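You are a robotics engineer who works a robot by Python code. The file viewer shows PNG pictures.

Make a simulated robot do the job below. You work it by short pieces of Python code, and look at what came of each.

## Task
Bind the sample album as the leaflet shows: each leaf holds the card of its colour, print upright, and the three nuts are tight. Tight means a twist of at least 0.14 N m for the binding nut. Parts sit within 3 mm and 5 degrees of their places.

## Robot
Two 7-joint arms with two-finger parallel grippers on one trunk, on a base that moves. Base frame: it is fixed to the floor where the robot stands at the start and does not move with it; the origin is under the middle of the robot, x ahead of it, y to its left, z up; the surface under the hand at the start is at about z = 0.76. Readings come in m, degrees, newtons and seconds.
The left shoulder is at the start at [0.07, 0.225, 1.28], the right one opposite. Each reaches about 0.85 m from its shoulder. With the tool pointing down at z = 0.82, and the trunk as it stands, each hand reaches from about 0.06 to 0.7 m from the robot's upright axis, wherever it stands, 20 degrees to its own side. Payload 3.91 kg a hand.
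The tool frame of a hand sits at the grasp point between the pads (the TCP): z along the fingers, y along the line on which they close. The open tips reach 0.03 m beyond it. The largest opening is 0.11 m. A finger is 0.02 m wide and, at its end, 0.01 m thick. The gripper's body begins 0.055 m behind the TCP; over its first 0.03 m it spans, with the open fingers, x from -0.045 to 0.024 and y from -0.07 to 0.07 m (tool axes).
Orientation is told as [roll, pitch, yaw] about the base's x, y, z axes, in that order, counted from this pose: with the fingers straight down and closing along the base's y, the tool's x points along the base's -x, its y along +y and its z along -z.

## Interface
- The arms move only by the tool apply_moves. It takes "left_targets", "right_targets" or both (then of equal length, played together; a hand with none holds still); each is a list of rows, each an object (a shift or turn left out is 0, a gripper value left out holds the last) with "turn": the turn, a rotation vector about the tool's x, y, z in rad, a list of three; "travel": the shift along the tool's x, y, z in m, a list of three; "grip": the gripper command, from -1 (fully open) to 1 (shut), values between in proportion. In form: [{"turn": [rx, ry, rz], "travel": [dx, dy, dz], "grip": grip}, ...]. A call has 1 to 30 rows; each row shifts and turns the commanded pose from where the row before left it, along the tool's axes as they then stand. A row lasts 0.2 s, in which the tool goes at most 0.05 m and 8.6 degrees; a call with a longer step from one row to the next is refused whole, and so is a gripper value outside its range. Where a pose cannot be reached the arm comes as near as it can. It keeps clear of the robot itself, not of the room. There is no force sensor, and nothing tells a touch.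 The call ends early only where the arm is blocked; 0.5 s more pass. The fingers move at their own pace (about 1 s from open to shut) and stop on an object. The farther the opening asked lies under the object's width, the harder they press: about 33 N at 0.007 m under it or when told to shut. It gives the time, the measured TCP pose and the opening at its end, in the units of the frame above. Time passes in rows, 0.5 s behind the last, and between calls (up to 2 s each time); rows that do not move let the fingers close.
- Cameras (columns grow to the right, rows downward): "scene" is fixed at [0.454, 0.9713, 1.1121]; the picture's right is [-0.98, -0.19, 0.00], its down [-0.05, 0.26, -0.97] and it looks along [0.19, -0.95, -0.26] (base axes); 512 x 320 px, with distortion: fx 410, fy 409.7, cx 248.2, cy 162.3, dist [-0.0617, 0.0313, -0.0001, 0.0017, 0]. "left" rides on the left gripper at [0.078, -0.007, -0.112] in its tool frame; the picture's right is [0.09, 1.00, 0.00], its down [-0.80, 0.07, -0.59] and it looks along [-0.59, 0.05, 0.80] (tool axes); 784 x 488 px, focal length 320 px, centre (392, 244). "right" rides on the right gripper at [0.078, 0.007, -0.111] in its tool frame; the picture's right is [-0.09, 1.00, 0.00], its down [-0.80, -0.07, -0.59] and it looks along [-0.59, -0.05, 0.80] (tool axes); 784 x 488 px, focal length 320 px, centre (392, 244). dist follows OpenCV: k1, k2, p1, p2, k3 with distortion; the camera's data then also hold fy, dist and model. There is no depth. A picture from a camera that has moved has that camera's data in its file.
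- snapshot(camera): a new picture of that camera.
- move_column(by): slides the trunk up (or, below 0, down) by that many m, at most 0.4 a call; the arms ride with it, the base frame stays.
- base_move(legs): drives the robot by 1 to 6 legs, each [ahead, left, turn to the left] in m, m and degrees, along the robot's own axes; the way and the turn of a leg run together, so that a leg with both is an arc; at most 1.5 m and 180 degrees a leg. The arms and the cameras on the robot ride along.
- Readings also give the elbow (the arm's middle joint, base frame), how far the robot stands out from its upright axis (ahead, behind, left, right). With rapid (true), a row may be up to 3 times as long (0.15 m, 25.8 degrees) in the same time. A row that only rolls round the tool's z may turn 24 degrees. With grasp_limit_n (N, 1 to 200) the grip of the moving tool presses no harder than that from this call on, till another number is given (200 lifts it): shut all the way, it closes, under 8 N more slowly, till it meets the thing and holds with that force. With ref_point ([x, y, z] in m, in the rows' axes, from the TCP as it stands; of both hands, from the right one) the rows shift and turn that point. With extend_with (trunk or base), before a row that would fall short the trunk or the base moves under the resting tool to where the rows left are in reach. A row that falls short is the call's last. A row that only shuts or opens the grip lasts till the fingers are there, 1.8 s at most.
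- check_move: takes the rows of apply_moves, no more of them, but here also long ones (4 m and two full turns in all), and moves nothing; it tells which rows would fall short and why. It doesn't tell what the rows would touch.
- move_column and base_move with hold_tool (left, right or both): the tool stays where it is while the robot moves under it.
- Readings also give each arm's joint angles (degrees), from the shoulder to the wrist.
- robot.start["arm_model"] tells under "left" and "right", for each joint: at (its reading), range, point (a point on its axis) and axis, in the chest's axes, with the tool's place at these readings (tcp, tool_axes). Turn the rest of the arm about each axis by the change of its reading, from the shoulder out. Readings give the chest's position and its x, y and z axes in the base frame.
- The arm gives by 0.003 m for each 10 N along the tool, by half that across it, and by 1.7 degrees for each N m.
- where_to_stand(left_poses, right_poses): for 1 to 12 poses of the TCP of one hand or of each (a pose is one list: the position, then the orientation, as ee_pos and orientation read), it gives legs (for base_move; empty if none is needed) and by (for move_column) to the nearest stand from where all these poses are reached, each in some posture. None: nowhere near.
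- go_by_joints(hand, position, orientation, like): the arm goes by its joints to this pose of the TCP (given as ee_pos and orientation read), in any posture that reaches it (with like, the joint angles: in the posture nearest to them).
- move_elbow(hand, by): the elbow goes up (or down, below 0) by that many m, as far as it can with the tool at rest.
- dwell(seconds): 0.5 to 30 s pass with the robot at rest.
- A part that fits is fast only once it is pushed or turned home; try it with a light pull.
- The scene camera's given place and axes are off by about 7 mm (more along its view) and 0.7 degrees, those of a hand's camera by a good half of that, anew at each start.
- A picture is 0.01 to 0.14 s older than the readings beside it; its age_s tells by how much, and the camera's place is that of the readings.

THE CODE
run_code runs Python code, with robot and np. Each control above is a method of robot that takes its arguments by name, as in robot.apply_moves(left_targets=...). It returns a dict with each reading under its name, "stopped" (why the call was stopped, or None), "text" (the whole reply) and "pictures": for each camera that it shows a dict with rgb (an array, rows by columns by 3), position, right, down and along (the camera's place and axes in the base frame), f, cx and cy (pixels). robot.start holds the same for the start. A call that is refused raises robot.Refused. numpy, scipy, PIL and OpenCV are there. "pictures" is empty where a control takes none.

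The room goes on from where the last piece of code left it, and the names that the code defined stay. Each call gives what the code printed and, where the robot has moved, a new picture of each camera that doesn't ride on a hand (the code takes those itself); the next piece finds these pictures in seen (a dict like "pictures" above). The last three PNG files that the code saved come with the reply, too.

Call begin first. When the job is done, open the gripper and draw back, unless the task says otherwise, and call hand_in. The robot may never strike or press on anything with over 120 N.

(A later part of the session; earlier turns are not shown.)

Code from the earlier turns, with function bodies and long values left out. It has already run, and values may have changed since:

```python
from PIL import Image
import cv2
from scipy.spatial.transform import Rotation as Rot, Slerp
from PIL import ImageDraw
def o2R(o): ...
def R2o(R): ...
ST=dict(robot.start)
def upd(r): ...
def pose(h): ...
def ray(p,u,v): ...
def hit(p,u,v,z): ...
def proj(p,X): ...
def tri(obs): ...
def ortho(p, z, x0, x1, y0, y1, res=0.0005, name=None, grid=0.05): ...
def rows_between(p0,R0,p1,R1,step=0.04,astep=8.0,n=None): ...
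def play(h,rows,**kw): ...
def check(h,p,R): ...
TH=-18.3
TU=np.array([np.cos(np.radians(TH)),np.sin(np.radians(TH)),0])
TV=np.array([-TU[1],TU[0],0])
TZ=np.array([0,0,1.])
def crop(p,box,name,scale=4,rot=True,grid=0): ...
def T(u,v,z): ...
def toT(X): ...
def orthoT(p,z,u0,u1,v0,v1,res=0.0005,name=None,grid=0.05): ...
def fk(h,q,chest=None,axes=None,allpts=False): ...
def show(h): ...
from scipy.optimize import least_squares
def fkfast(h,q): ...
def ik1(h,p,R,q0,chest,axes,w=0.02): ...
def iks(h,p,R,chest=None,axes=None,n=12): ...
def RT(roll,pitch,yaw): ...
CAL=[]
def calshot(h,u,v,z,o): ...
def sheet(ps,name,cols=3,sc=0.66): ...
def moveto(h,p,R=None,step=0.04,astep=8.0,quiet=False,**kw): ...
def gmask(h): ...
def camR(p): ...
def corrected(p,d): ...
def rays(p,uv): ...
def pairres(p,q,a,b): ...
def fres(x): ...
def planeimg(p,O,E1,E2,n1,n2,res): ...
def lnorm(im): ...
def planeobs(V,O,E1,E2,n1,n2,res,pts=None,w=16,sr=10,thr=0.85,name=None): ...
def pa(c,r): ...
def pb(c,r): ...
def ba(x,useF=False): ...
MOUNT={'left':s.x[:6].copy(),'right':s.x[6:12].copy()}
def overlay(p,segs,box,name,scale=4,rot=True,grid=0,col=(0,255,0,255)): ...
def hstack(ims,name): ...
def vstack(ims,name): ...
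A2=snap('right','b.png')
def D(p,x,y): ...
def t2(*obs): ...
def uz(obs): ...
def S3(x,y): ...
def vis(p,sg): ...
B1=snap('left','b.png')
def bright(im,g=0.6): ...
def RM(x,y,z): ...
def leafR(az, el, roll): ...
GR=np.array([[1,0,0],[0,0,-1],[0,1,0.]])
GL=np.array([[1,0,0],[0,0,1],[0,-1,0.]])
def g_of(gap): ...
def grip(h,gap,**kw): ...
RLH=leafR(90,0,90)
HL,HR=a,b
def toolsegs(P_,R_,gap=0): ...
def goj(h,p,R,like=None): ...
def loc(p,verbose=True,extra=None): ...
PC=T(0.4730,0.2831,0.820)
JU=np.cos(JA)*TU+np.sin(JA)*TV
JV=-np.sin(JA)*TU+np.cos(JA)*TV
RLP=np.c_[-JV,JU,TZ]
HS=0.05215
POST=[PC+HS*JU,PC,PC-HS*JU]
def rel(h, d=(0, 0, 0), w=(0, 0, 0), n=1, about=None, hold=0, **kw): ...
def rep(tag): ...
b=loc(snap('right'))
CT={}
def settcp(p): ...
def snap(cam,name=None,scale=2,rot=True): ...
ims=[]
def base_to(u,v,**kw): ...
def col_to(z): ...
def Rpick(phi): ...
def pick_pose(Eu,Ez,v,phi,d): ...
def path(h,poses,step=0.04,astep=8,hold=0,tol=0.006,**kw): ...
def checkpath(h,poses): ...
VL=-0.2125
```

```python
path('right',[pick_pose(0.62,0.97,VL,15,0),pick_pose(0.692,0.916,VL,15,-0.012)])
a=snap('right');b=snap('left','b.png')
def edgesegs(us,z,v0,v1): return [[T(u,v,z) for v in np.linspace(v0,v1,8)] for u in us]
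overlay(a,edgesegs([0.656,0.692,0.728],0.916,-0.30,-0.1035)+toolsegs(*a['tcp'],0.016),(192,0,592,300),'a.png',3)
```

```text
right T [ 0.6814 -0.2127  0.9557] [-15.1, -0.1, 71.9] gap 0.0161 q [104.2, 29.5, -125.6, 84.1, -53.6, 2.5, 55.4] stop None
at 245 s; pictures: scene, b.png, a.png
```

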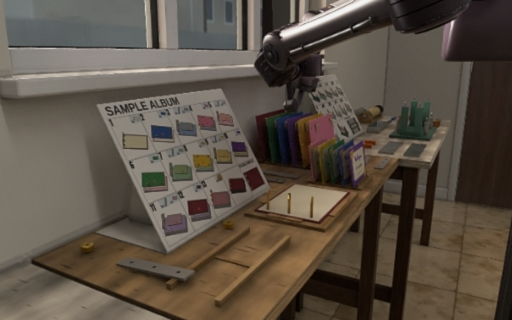

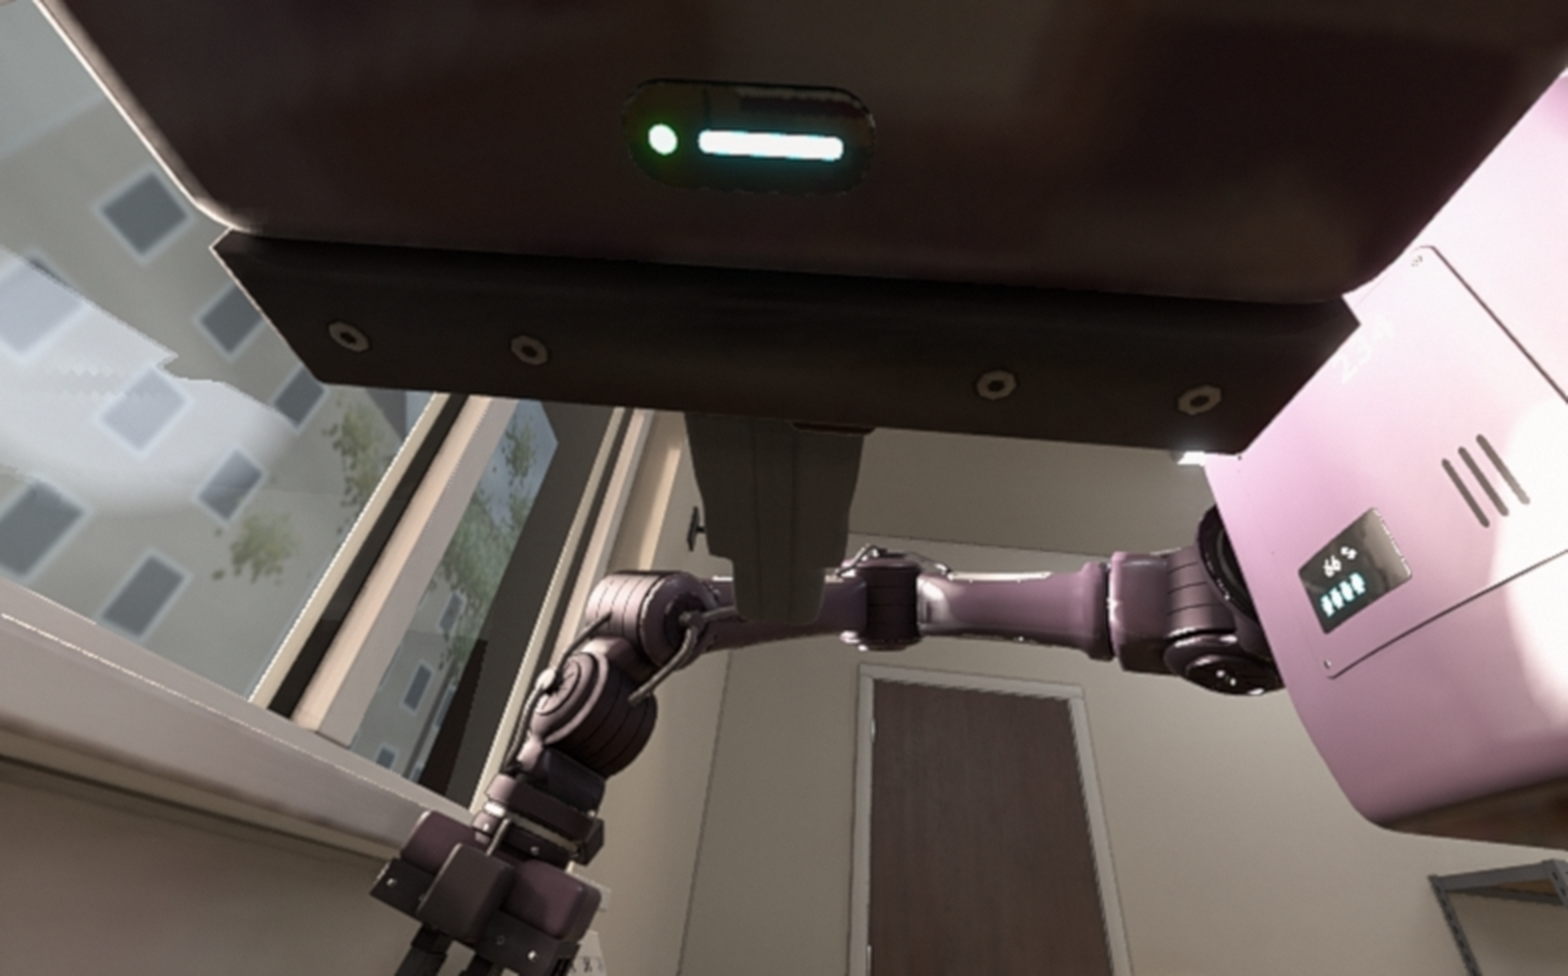

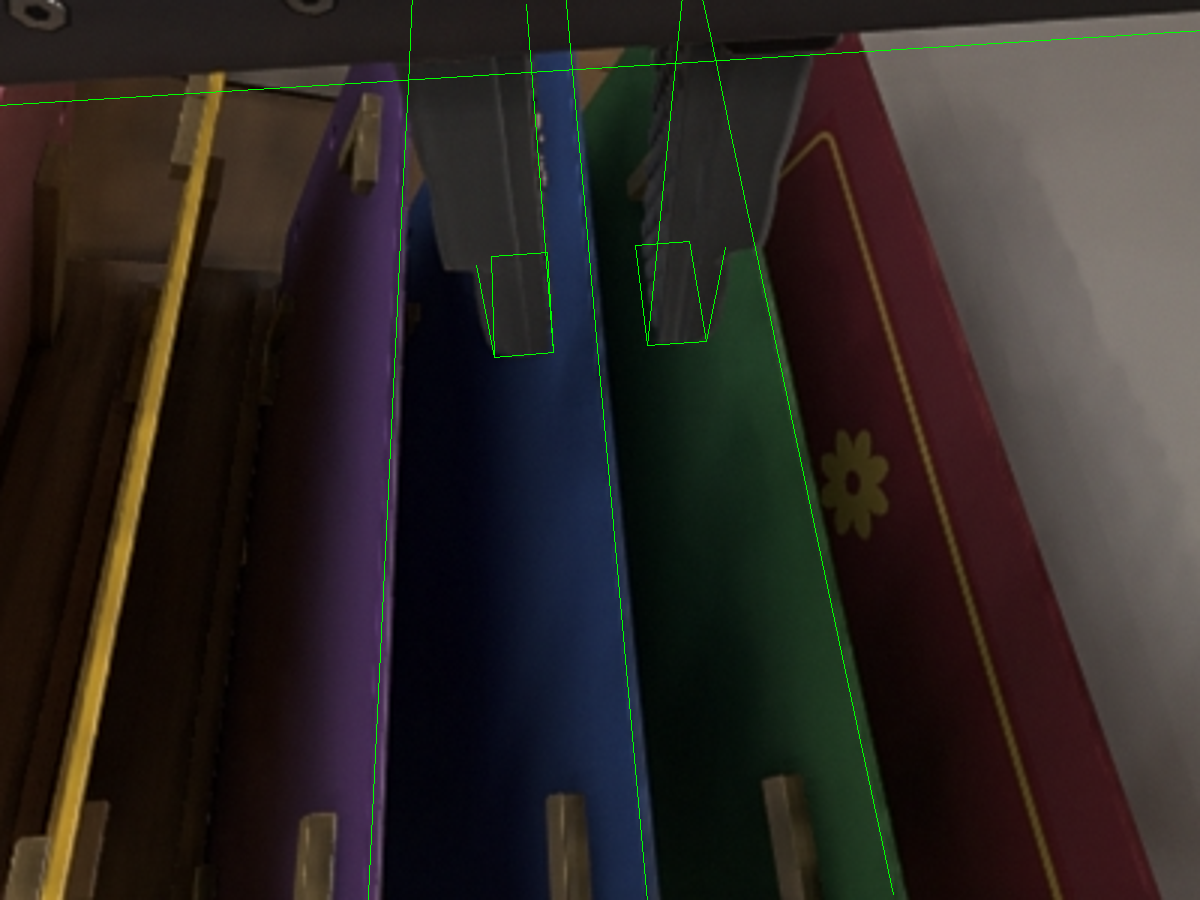

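```python
path('right',[pick_pose(0.6905,0.916,VL,15,0.002),pick_pose(0.689,0.916,VL,15,0.017)],step=0.006)
path('right',[pick_pose(0.680,0.9175,VL,6,0.017)+(0.011,),pick_pose(0.672,0.918,VL,-2,0.017)+(0.007,)],step=0.003,astep=2.5,hold=2)
a=snap('right');b=snap('left')
overlay(a,edgesegs([0.656,0.672,0.728],0.917,-0.30,-0.1035)+toolsegs(*a['tcp'],0.007),(192,0,592,300),'a.png',3)
crop(b,(380,0,700,200),'b.png',3)
```

```text
right T [ 0.6856 -0.213   0.9281] [-14.8, 0.1, 71.4] gap 0.0161 q [100.6, 27.8, -126.0, 80.7, -51.9, 1.7, 54.8] stop None
right T [ 0.6728 -0.2118  0.9329] [1.8, 0.0, 72.0] gap 0.0072 q [98.8, 19.2, -126.6, 64.9, -63.3, 22.5, 47.5] stop None
at 250 s; pictures: scene, a.png, b.png
```

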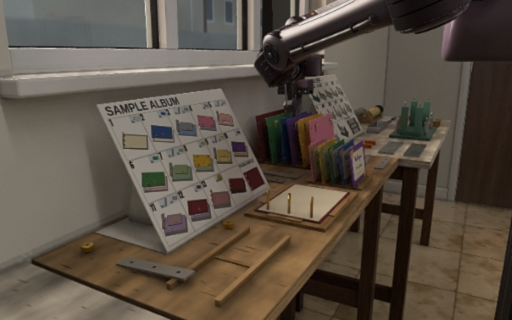

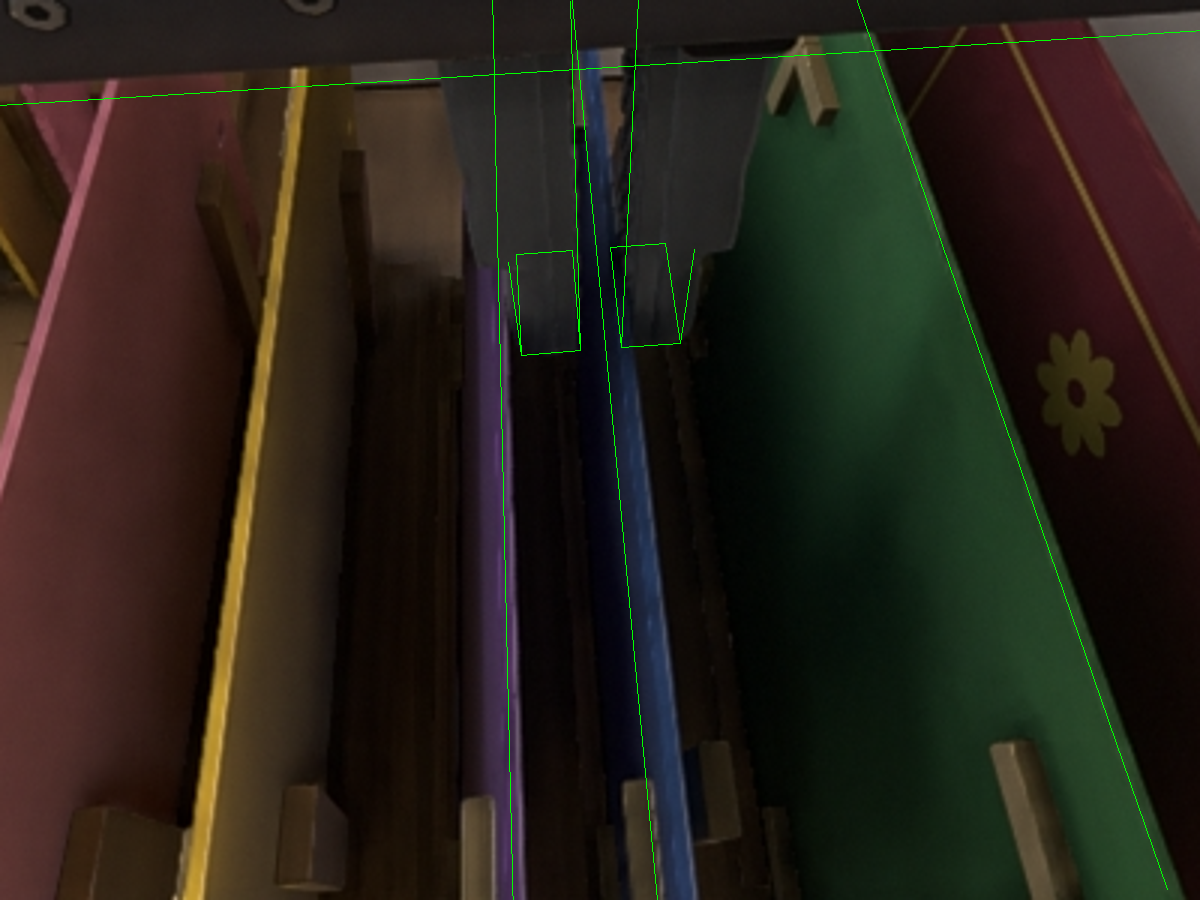

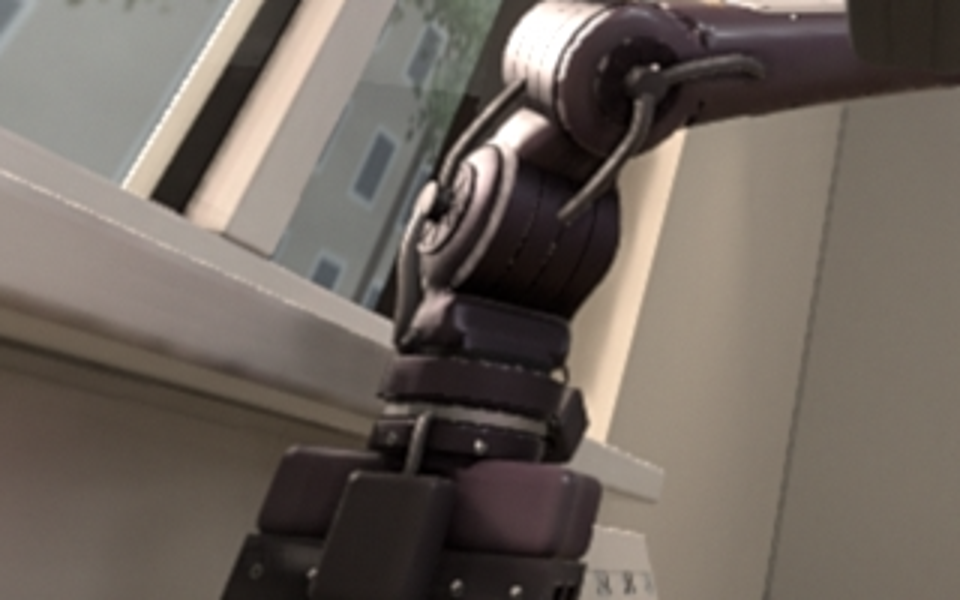

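```python
grip('right',0)
path('right',[pick_pose(0.673,0.948,VL,-1,0.017),pick_pose(0.673,0.968,VL,0,0.017)],step=0.008,hold=1)
a=snap('right');b=snap('left')
overlay(a,edgesegs([0.656,0.728],0.917,-0.30,-0.1035)+toolsegs(*a['tcp'],0.002),(192,0,592,300),'a.png',3)
crop(b,(380,0,700,250),'b.png',3)
```

```text
right gap 0.0013
right T [ 0.6711 -0.2133  0.9817] [-0.3, 0.2, 71.9] gap 0.0013 q [104.7, 22.6, -124.0, 71.1, -66.9, 21.4, 48.5] stop None
at 252 s; pictures: scene, a.png, b.png
```

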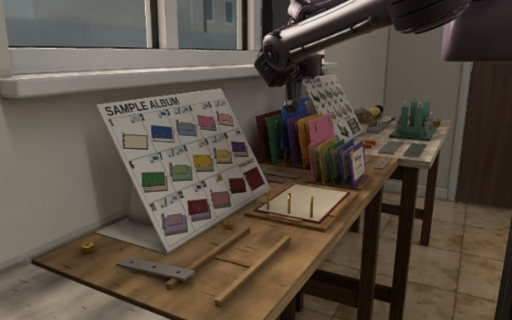

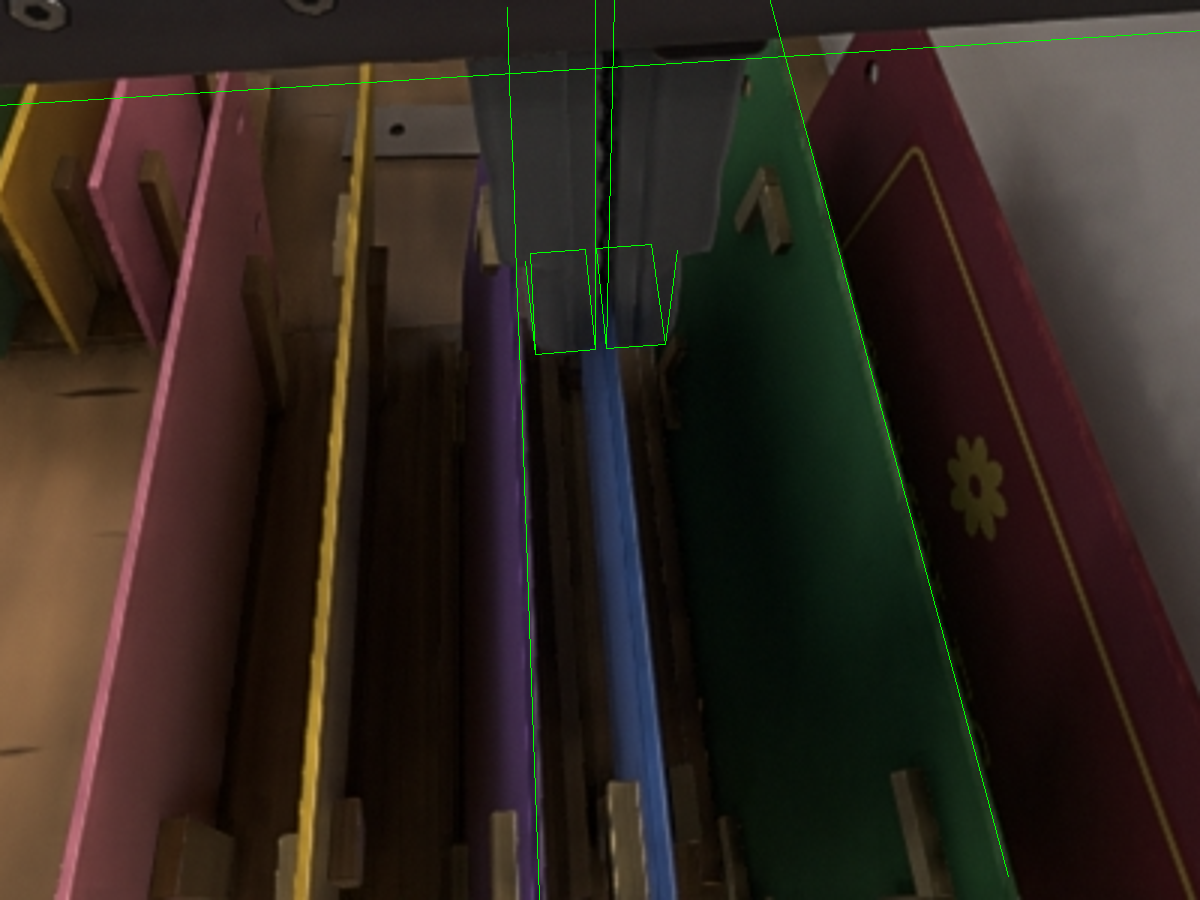

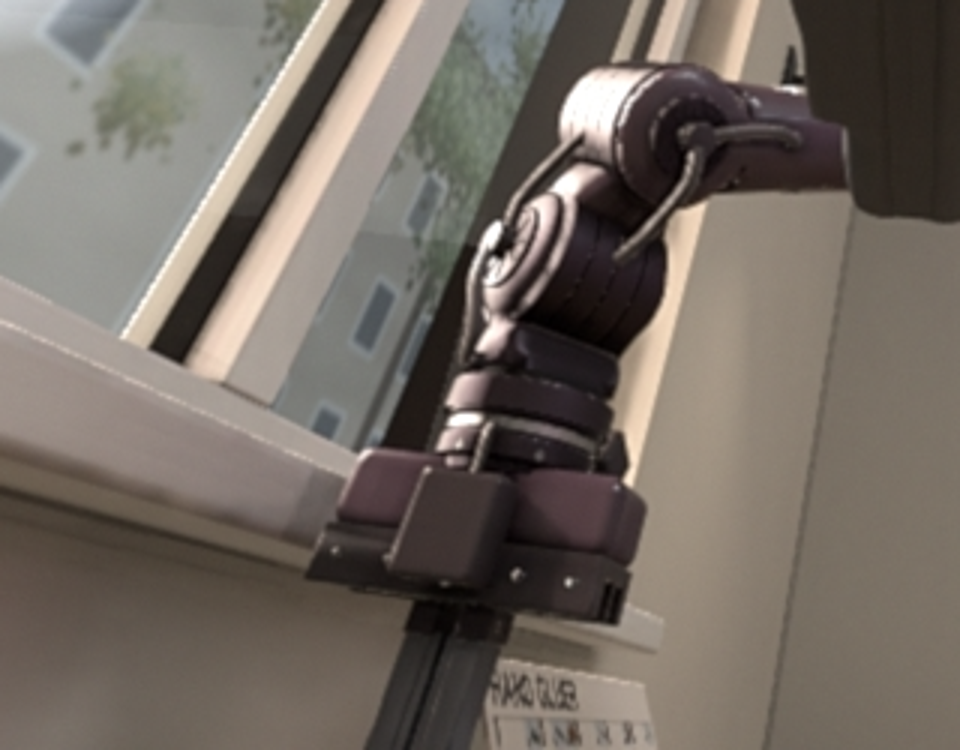

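```python
path('right',[pick_pose(0.670,1.02,VL,2,0.017),pick_pose(0.665,1.088,VL,3,0.017)],step=0.015)
path('right',[(T(0.52,-0.2,1.11),RT(0,0,90)),(T(0.50,-0.16,1.09),RLH@GR)],step=0.03,astep=6)
base_to(0.0,0.14); col_to(1.22)
show('left');show('right')
grip('left',0.03)
b=snap('left','a.png')
```

```text
right T [ 0.6658 -0.2127  1.1003] [-2.7, -0.1, 71.4] gap 0.0013 q [117.1, 25.4, -120.2, 76.2, -76.5, 25.8, 48.1] stop None
right T [ 0.4997 -0.159   1.0892] [-164.0, -89.8, -124.3] gap 0.0013 q [85.2, 74.8, -118.8, 111.4, 12.9, 54.6, 67.6] stop None
base [-0.001  0.137] -18.4 None
left T [0.4155 0.2787 1.0297] [-155.6, -89.7, 47.2] gap 0.0 q [22.9, 72.8, -42.5, 110.9, -22.0, 55.3, 50.7] stop None
right T [0.4169 0.0055 1.0307] [-158.4, -89.7, -130.1] gap 0.0013 q [85.5, 74.8, -119.1, 111.5, 12.9, 54.6, 67.6] stop None
left gap 0.0303
at 265 s; pictures: scene, a.png
```

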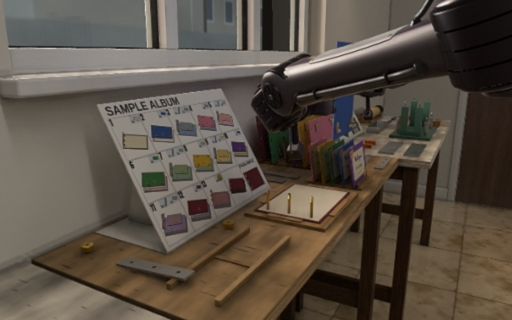

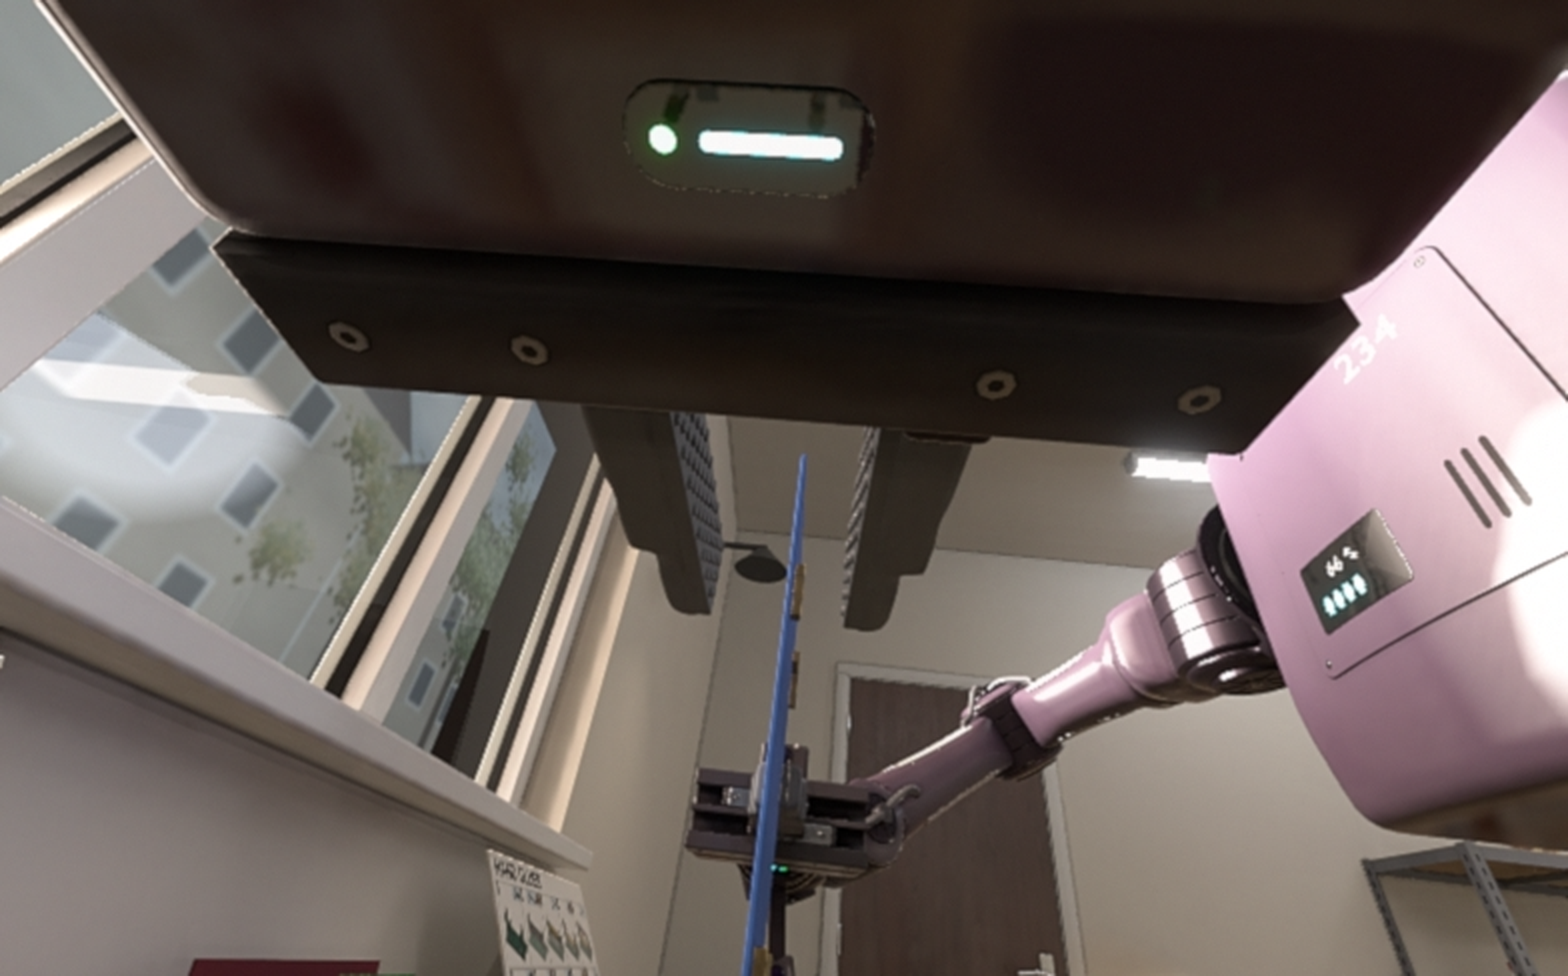

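```python
LW,LH=0.218,0.150
def rectsegs(C,RL,w,h,t=0):
    cs=[(-w/2,-h/2),(w/2,-h/2),(w/2,h/2),(-w/2,h/2),(-w/2,-h/2)]
    return [[C+RL@np.array([a0+(a1-a0)*s_,b0+(b1-b0)*s_,t]) for s_ in np.linspace(0,1,10)] for (a0,b0),(a1,b1) in zip(cs[:-1],cs[1:])]
def leaf_in_right(d=0.017,h=None):
    P_,R_=pose('right'); RL=R_@GR.T; return P_+R_[:,2]*(0.03-d+(h or LH)/2),RL
moveto('right',T(0.42,0.04,1.03),RLH@GR)
C,RL=leaf_in_right()
moveto('left',C-RL[:,1]*(LH/2+0.03-0.018),RL@GL,step=0.015)
b=snap('left');a=snap('right')
C,RL=leaf_in_right()
hstack([overlay(b,vis(b,rectsegs(C,RL,LW,LH))+toolsegs(*b['tcp'],0.03),(292,0,492,300),None,3),overlay(a,vis(a,rectsegs(C,RL,LW,LH)),(292,0,492,300),None,3)],'a.png')
```

```text
right T [0.4201 0.0402 1.0287] [-172.4, -89.8, -115.9] gap 0.0013 q [83.6, 70.4, -117.4, 112.5, 13.9, 49.3, 67.9] stop None
left T [0.4206 0.2142 1.0303] [-5.0, -89.7, -103.5] gap 0.0303 q [27.4, 63.9, -45.4, 112.7, -26.2, 45.0, 49.6] stop None
at 267 s; pictures: scene, a.png
```

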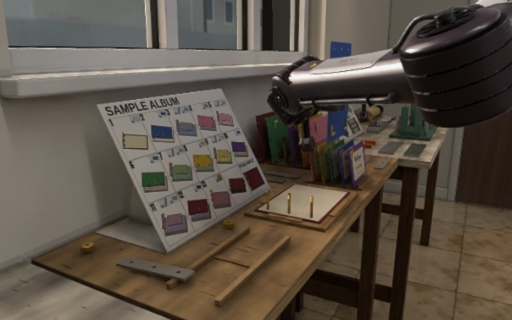

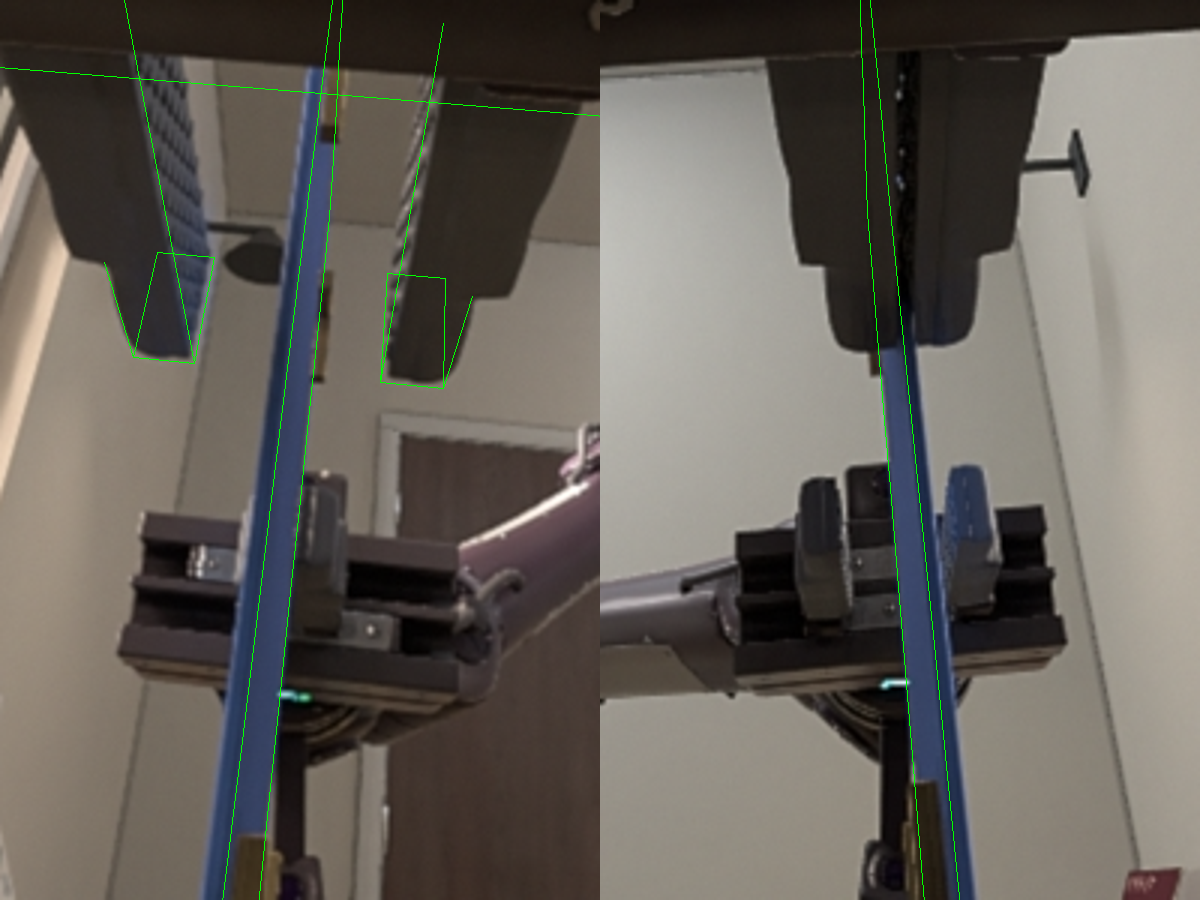

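```python
rel('left',pose('left')[1][:,1]*0.0015)
grip('left',0)
grip('right',0.03)
P_,R_=pose('right'); moveto('right',P_-R_[:,2]*0.09,R_)
print('left gap',ST['left_finger_gap'])
b=snap('left'); crop(b,(192,0,592,300),'a.png',2)
```

```text
left gap 0.0012
right gap 0.0302
right T [ 0.42   -0.0498  1.0293] [164.2, -89.8, -92.8] gap 0.0302 q [84.0, 80.1, -116.2, 107.4, 10.1, 63.4, 67.0] stop None
left gap 0.0011
at 270 s; pictures: scene, a.png
```

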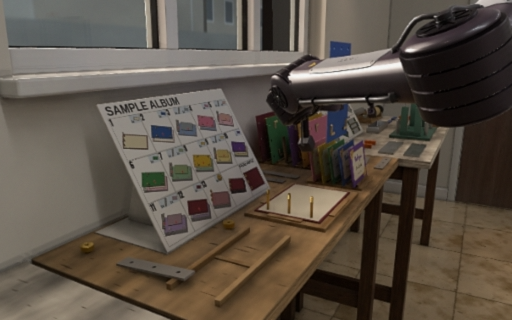

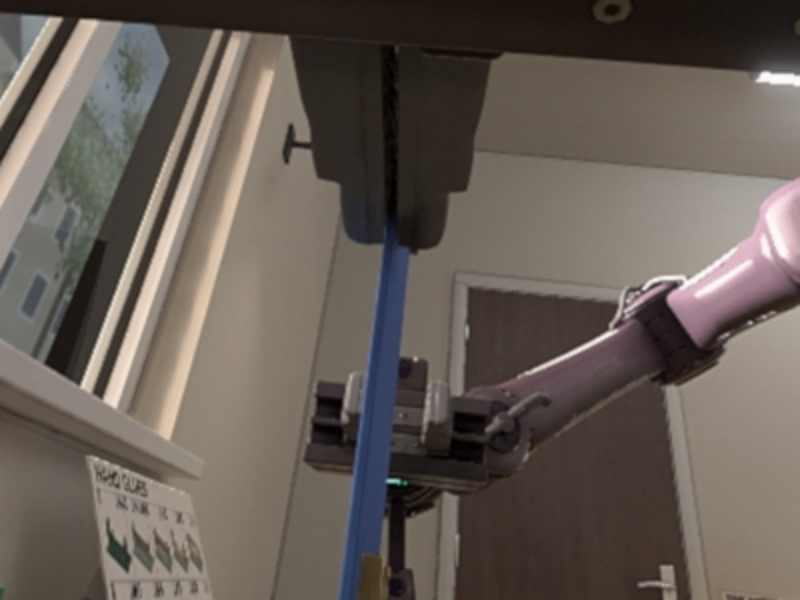

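```python
def to_place(z=0.845,v=0.187):
    path('left',[(T(0.40,0.21,1.01),RLP@GL),(T(0.386,v,0.90),RLP@GL)],step=0.03,astep=6)
    path('left',[(T(0.386,v,z),RLP@GL)],step=0.02)
def to_view(z=0.935):
    path('right',[(T(0.45,-0.05,1.05),RT(0,0,90),0.11),(T(0.48,0.05,1.02),RT(0,0,180)),(T(0.48,0.10,1.0),RT(0,0,270)),(T(0.477,0.23,z),RT(0,0,270))])
to_place(); to_view(0.945)
a=loc(snap('right','a.png')); settcp(a)
orthoT(a,0.846,0.38,0.57,0.06,0.32,0.0002,'b.png',0.02)
```

```text
left T [0.3882 0.1914 0.8987] [-91.9, -1.6, 70.3] gap 0.0011 q [-9.9, 23.1, -68.0, 110.4, 68.9, 4.4, 92.5] stop None
SHORT left 0.0051 3.0 []
Traceback (most recent call last):
  File "code46", line 7, in <module>
    to_place(); to_view(0.945)
    ~~~~~~~~^^
  File "code46", line 3, in to_place
    path('left',[(T(0.40,0.21,1.01),RLP@GL),(T(0.386,v,0.90),RLP@GL)],step=0.03,astep=6)
    ~~~~^^^^^^^^^^^^^^^^^^^^^^^^^^^^^^^^^^^^^^^^^^^^^^^^^^^^^^^^^^^^^^^^^^^^^^^^^^^^^^^^
  File "code39", line 25, in path
    print('SHORT',h,round(e,4),round(a,1),[l for l in r['text'].split('\n') if 'reach' in l or 'block' in l or 'short' in l]); raise RuntimeError('short')
                                                                                                                               ^^^^^^^^^^^^^^^^^^^^^^^^^^^
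RuntimeError: short
at 277 s; pictures: scene
```

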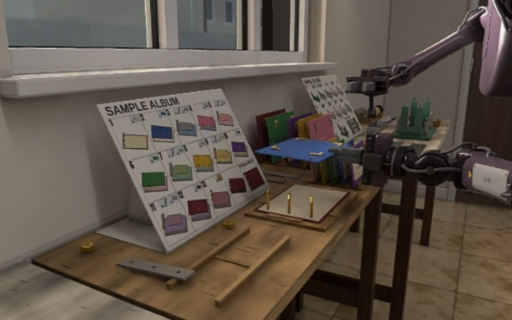

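```python
r=upd(robot.dwell(seconds=1.0)); show('left'); print(r['text'])
```

```text
left T [0.3879 0.1908 0.8989] [-91.8, -1.6, 70.3] gap 0.0011 q [-9.9, 23.1, -68.1, 110.4, 69.0, 4.4, 92.4] stop None
t: 278.0
left_ee_pos: [0.4282, 0.0594, 0.8989]
left_orientation: [-91.8, -1.6, 70.3]
left_finger_gap: 0.0011
left_joint angles: [-9.9, 23.1, -68.1, 110.4, 69.0, 4.4, 92.4]
left_elbow: [0.1706, 0.4314, 0.9388]
right_ee_pos: [0.3828, -0.1796, 1.0305]
right_orientation: [165.4, -89.9, -94.0]
right_finger_gap: 0.0302
right_joint angles: [83.8, 79.8, -116.1, 107.1, 10.4, 63.4, 67.2]
right_elbow: [0.0091, -0.4015, 1.2036]
trunk travel left (down, up): [-0.715, 0.225]
robot x, y, heading: [0.0421, 0.1304, -18.5]
stands out: [0.48, 0.265, 0.393, 0.586]
chest position: [0.0428, 0.1284, 1.2198]
chest axes: [[0.9486, -0.3165, -0.0023], [0.3165, 0.9486, 0.0014], [0.0017, -0.0021, 1.0]]
at 278 s; pictures: scene
```

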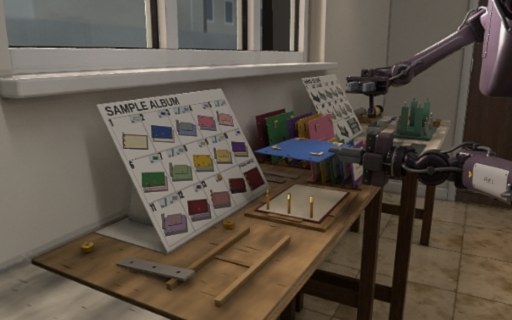

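```python
path('left',[(T(0.386,0.187,0.87),RLP@GL)],step=0.02)
path('left',[(T(0.386,0.187,0.845),RLP@GL)],step=0.02)
to_view(0.945)
a=loc(snap('right','a.png')); settcp(a)
orthoT(a,0.846,0.38,0.57,0.06,0.32,0.0002,'b.png',0.02)
```

```text
left T [0.3877 0.1871 0.8697] [-90.0, -0.1, 72.1] gap 0.0011 q [-11.0, 19.8, -66.9, 104.7, 69.3, 5.3, 96.2] stop None
left T [0.3863 0.1875 0.8452] [-90.1, 0.3, 71.7] gap 0.0011 q [-11.4, 18.9, -66.1, 99.9, 68.5, 7.3, 100.1] stop None
right T [0.4745 0.2305 0.9414] [-0.1, -0.4, -108.0] gap 0.1099 q [113.1, -12.7, -124.5, 75.7, -56.4, 31.0, -89.7] stop None
loc n 49 res 0.069 d [-0.08  0.49 -0.32] [ 0.03 -0.    0.01]
at 289 s; pictures: scene, a.png, b.png
```

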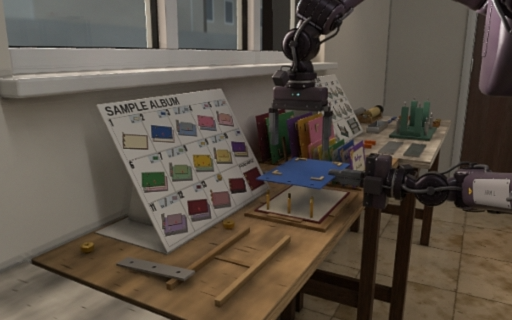

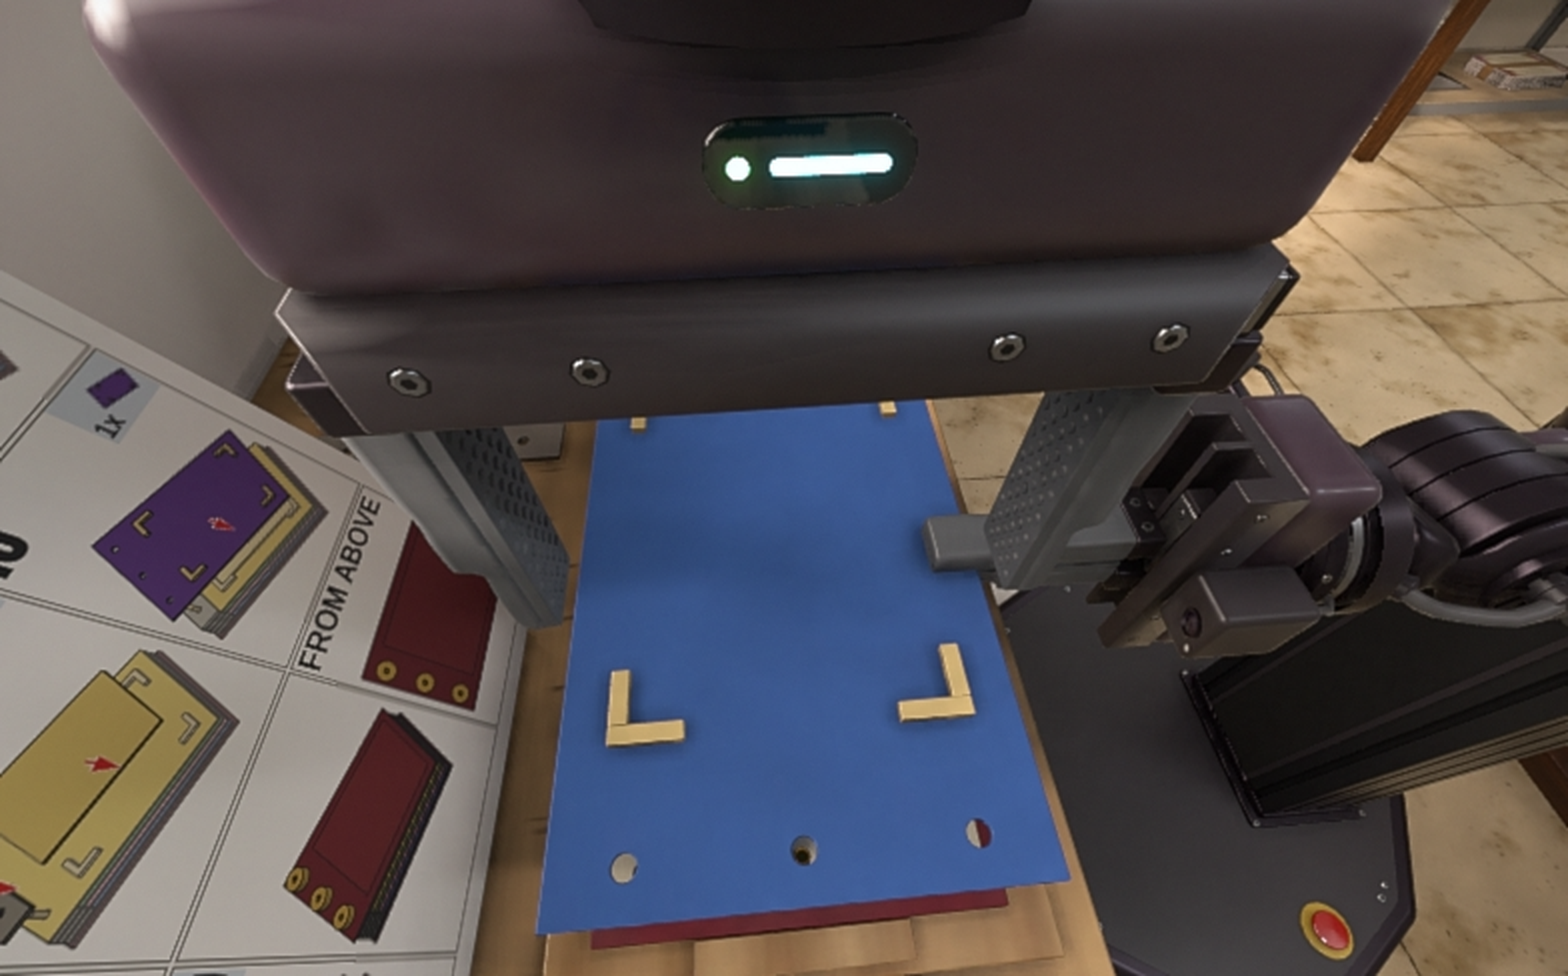

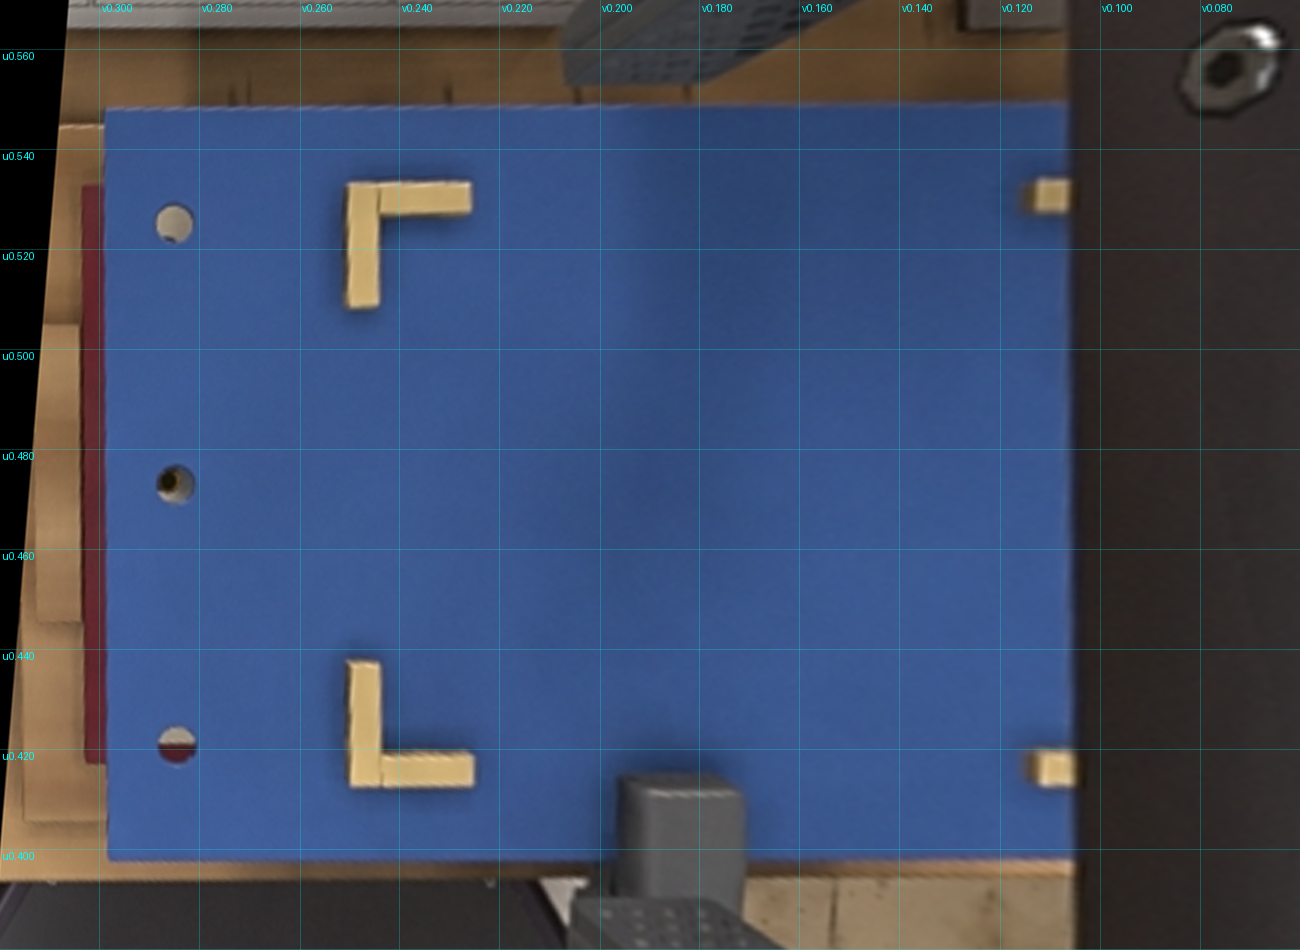

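```python
from scipy.ndimage import map_coordinates, gaussian_filter1d
def sample(p,X):
    uv=proj(p,X); im=p['rgb'].astype(float)
    return np.stack([map_coordinates(im[...,k],[uv[...,1],uv[...,0]],order=1,mode='nearest') for k in range(3)],-1)
def findhole(p,C,E1,E2,r=0.0039,search=0.005):
    # coarse: ring template, then radial edges
    res=0.0002;n=int((search+r+0.002)/res); I,J=np.meshgrid(np.arange(-n,n+1),np.arange(-n,n+1),indexing='ij')
    im=np.log(sample(p,C+I[...,None]*res*E1+J[...,None]*res*E2)+15)
    ref=np.median(im.reshape(-1,3),0); dd=np.minimum(np.linalg.norm(im-ref,axis=-1),0.4).astype(np.float32)
    m=int((r+0.0015)/res); i,j=np.meshgrid(np.arange(-m,m+1),np.arange(-m,m+1),indexing='ij'); rr=np.hypot(i,j)*res
    k=((rr<r)&(rr>r-0.0015))*1.0; o=((rr>r+0.0002)&(rr<r+0.0015))*1.0; k=k/k.sum()-o/o.sum()
    sc=cv2.matchTemplate(dd,k.astype(np.float32),cv2.TM_CCORR); a_,b_=np.unravel_index(sc.argmax(),sc.shape)
    C=C+(a_+m-n)*res*E1+(b_+m-n)*res*E2
    for it in range(2):
        th=np.linspace(0,2*np.pi,48,endpoint=False); rs=np.arange(r+0.002,r-0.0015,-0.00005)
        d=np.cos(th)[:,None]*E1+np.sin(th)[:,None]*E2
        pr=sample(p,C+rs[None,:,None]*d[:,None,:]); pr=np.sqrt(pr)
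        g=np.linalg.norm(gaussian_filter1d(pr,4,axis=1,order=1),axis=-1); g[:,:12]=0;g[:,-8:]=0
        re=rs[g.argmax(1)]; w=np.minimum(g.max(1)/np.percentile(g.max(1),60),1)
        A=np.c_[np.cos(th),np.sin(th),np.ones(48)]
        s=least_squares(lambda x:(A@x-re*1000)*w,[0,0,r*1000],loss='cauchy',f_scale=0.15)
        C=C+(s.x[0]*E1+s.x[1]*E2)/1000
    return C,s.x[2],float(np.median(abs(s.fun)))
def circ(C,r,E1=TU,E2=TV): return [C+r*(np.cos(t)*E1+np.sin(t)*E2) for t in np.linspace(0,2*np.pi,25)]
def orthoseg(p,z,u0,u1,v0,v1,res,segs,grid=0,gamma=1):
    im=orthoT(p,z,u0,u1,v0,v1,res,None,grid)
    if gamma!=1: im=bright(im,gamma)
    d=ImageDraw.Draw(im,'RGBA')
    for sg,col in segs:
        X=np.array(sg); c=p['position']; X=c+(X-c)*((z-c[2])/(X[:,2]-c[2]))[:,None]; X=toT(X)
        d.line([((v1-x[1])/res,(u1-x[0])/res) for x in X],fill=col)
    return im
def holes_vs_posts(p,z,name='a.png',search=0.005):
    H=[findhole(p,np.r_[X[:2],z],TU,TV,search=search) for X in POST]; Hc=np.array([h[0] for h in H])
    sp=np.linalg.norm(Hc[0]-Hc[2])/2; c=p['position']; k=HS/sp
    H2=c+(Hc-c)*k; e=toT(H2-np.array(POST)); ang=np.arctan2((H2[0]-H2[2])@JV,(H2[0]-H2[2])@JU)
    print('holes r',[round(h[1],2) for h in H],'res',[round(h[2],2) for h in H],'z from spacing',round(H2[1,2],4),'err mm',np.round(e[:,:2]*1000,2).tolist(),'ang',round(np.degrees(ang),2))
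    if name:
        hstack([orthoseg(p,z,toT(X)[0]-0.01,toT(X)[0]+0.01,0.273,0.293,0.00005,[(circ(h[0],0.0039),(0,255,0,255)),(circ(X,0.002),(255,0,0,255))],gamma=0.7) for X,h in zip(POST,H)],name)
    return H2,ang
H,ang=holes_vs_posts(a,0.845,None)
def correct(h,H,ang,dz=0):
    d=PC-H.mean(0); d[2]=dz
    rel(h,d,TZ*-ang if abs(ang)>np.radians(0.15) else (0,0,0),n=max(2,int(np.linalg.norm(d)/0.006)+1),about=H.mean(0),hold=3)
correct('left',H,ang,0.826-H[1,2])
a=settcp(loc(snap('right'))); H,ang=holes_vs_posts(a,0.826)
b=snap('left','b.png',1.5);show('left')
```

```text
holes r [np.float64(3.64), np.float64(3.6), np.float64(3.63)] res [0.07, 0.16, 0.1] z from spacing 0.8457 err mm [[0.17, 1.91], [0.31, 1.31], [0.17, 1.74]] ang 0.09
loc n 49 res 0.061 d [-0.11  0.17 -0.12] [ 0.04 -0.01 -0.01]
holes r [np.float64(3.5), np.float64(3.67), np.float64(3.58)] res [0.1, 0.06, 0.08] z from spacing 0.8259 err mm [[-0.14, -0.91], [-0.11, -1.02], [-0.14, -0.92]] ang 0.0
left T [0.3865 0.1863 0.8263] [-90.1, 0.4, 71.7] gap 0.0011 q [-11.6, 16.9, -65.3, 94.7, 68.1, 9.4, 103.0] stop None
at 291 s; pictures: scene, a.png, b.png
```

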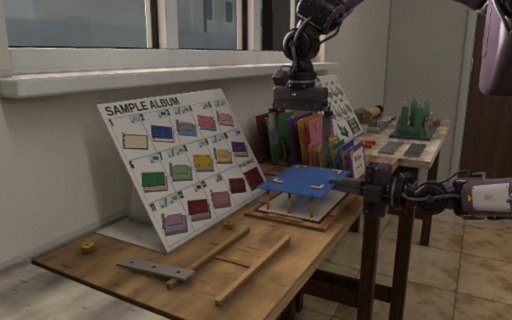

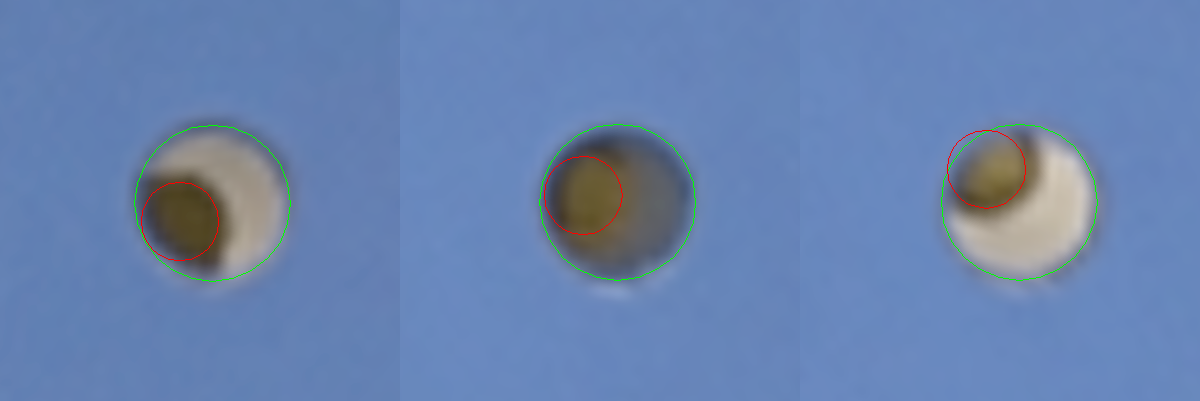

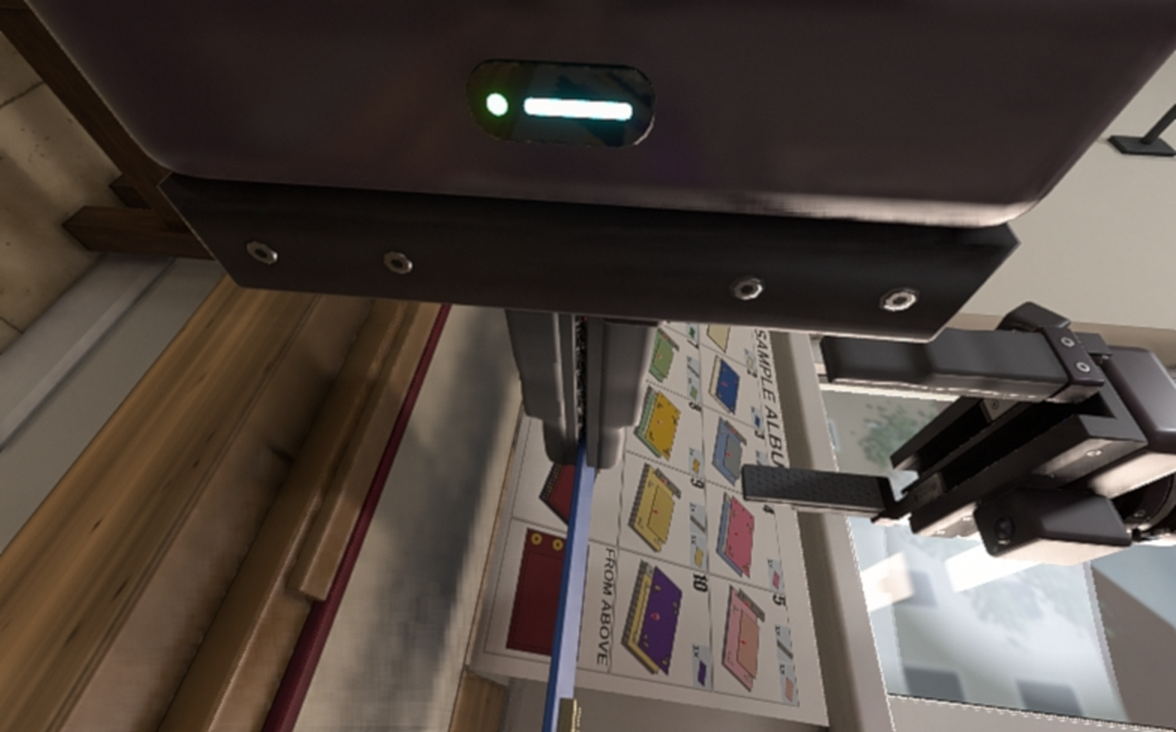

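```python
correct('left',H,ang,-0.003)
a=settcp(loc(snap('right'))); H,ang=holes_vs_posts(a,0.823,None,0.003)
if np.abs(toT(H-np.array(POST))[:,:2]).max()<0.0011:
    correct('left',H,0,-0.010)
    a=settcp(loc(snap('right'))); H,ang=holes_vs_posts(a,0.813,'a.png',0.002); show('left')
```

```text
loc n 49 res 0.052 d [-0.08  0.16 -0.12] [ 0.04 -0.01 -0.01]
holes r [np.float64(3.39), np.float64(3.6), np.float64(3.09)] res [0.09, 0.07, 0.12] z from spacing 0.8234 err mm [[0.13, 0.16], [0.23, -0.11], [0.13, -0.53]] ang 0.38
loc n 49 res 0.053 d [-0.09  0.15 -0.12] [ 0.04 -0.01 -0.01]
holes r [np.float64(3.68), np.float64(3.31), np.float64(3.17)] res [0.16, 0.19, 0.11] z from spacing 0.8148 err mm [[-0.81, 0.24], [-0.68, 0.44], [-0.81, 0.31]] ang -0.04
left T [0.3854 0.1868 0.8136] [-90.1, 0.4, 71.7] gap 0.0011 q [-11.7, 16.0, -64.7, 91.9, 67.9, 10.6, 104.9] stop None
at 293 s; pictures: scene, a.png
```

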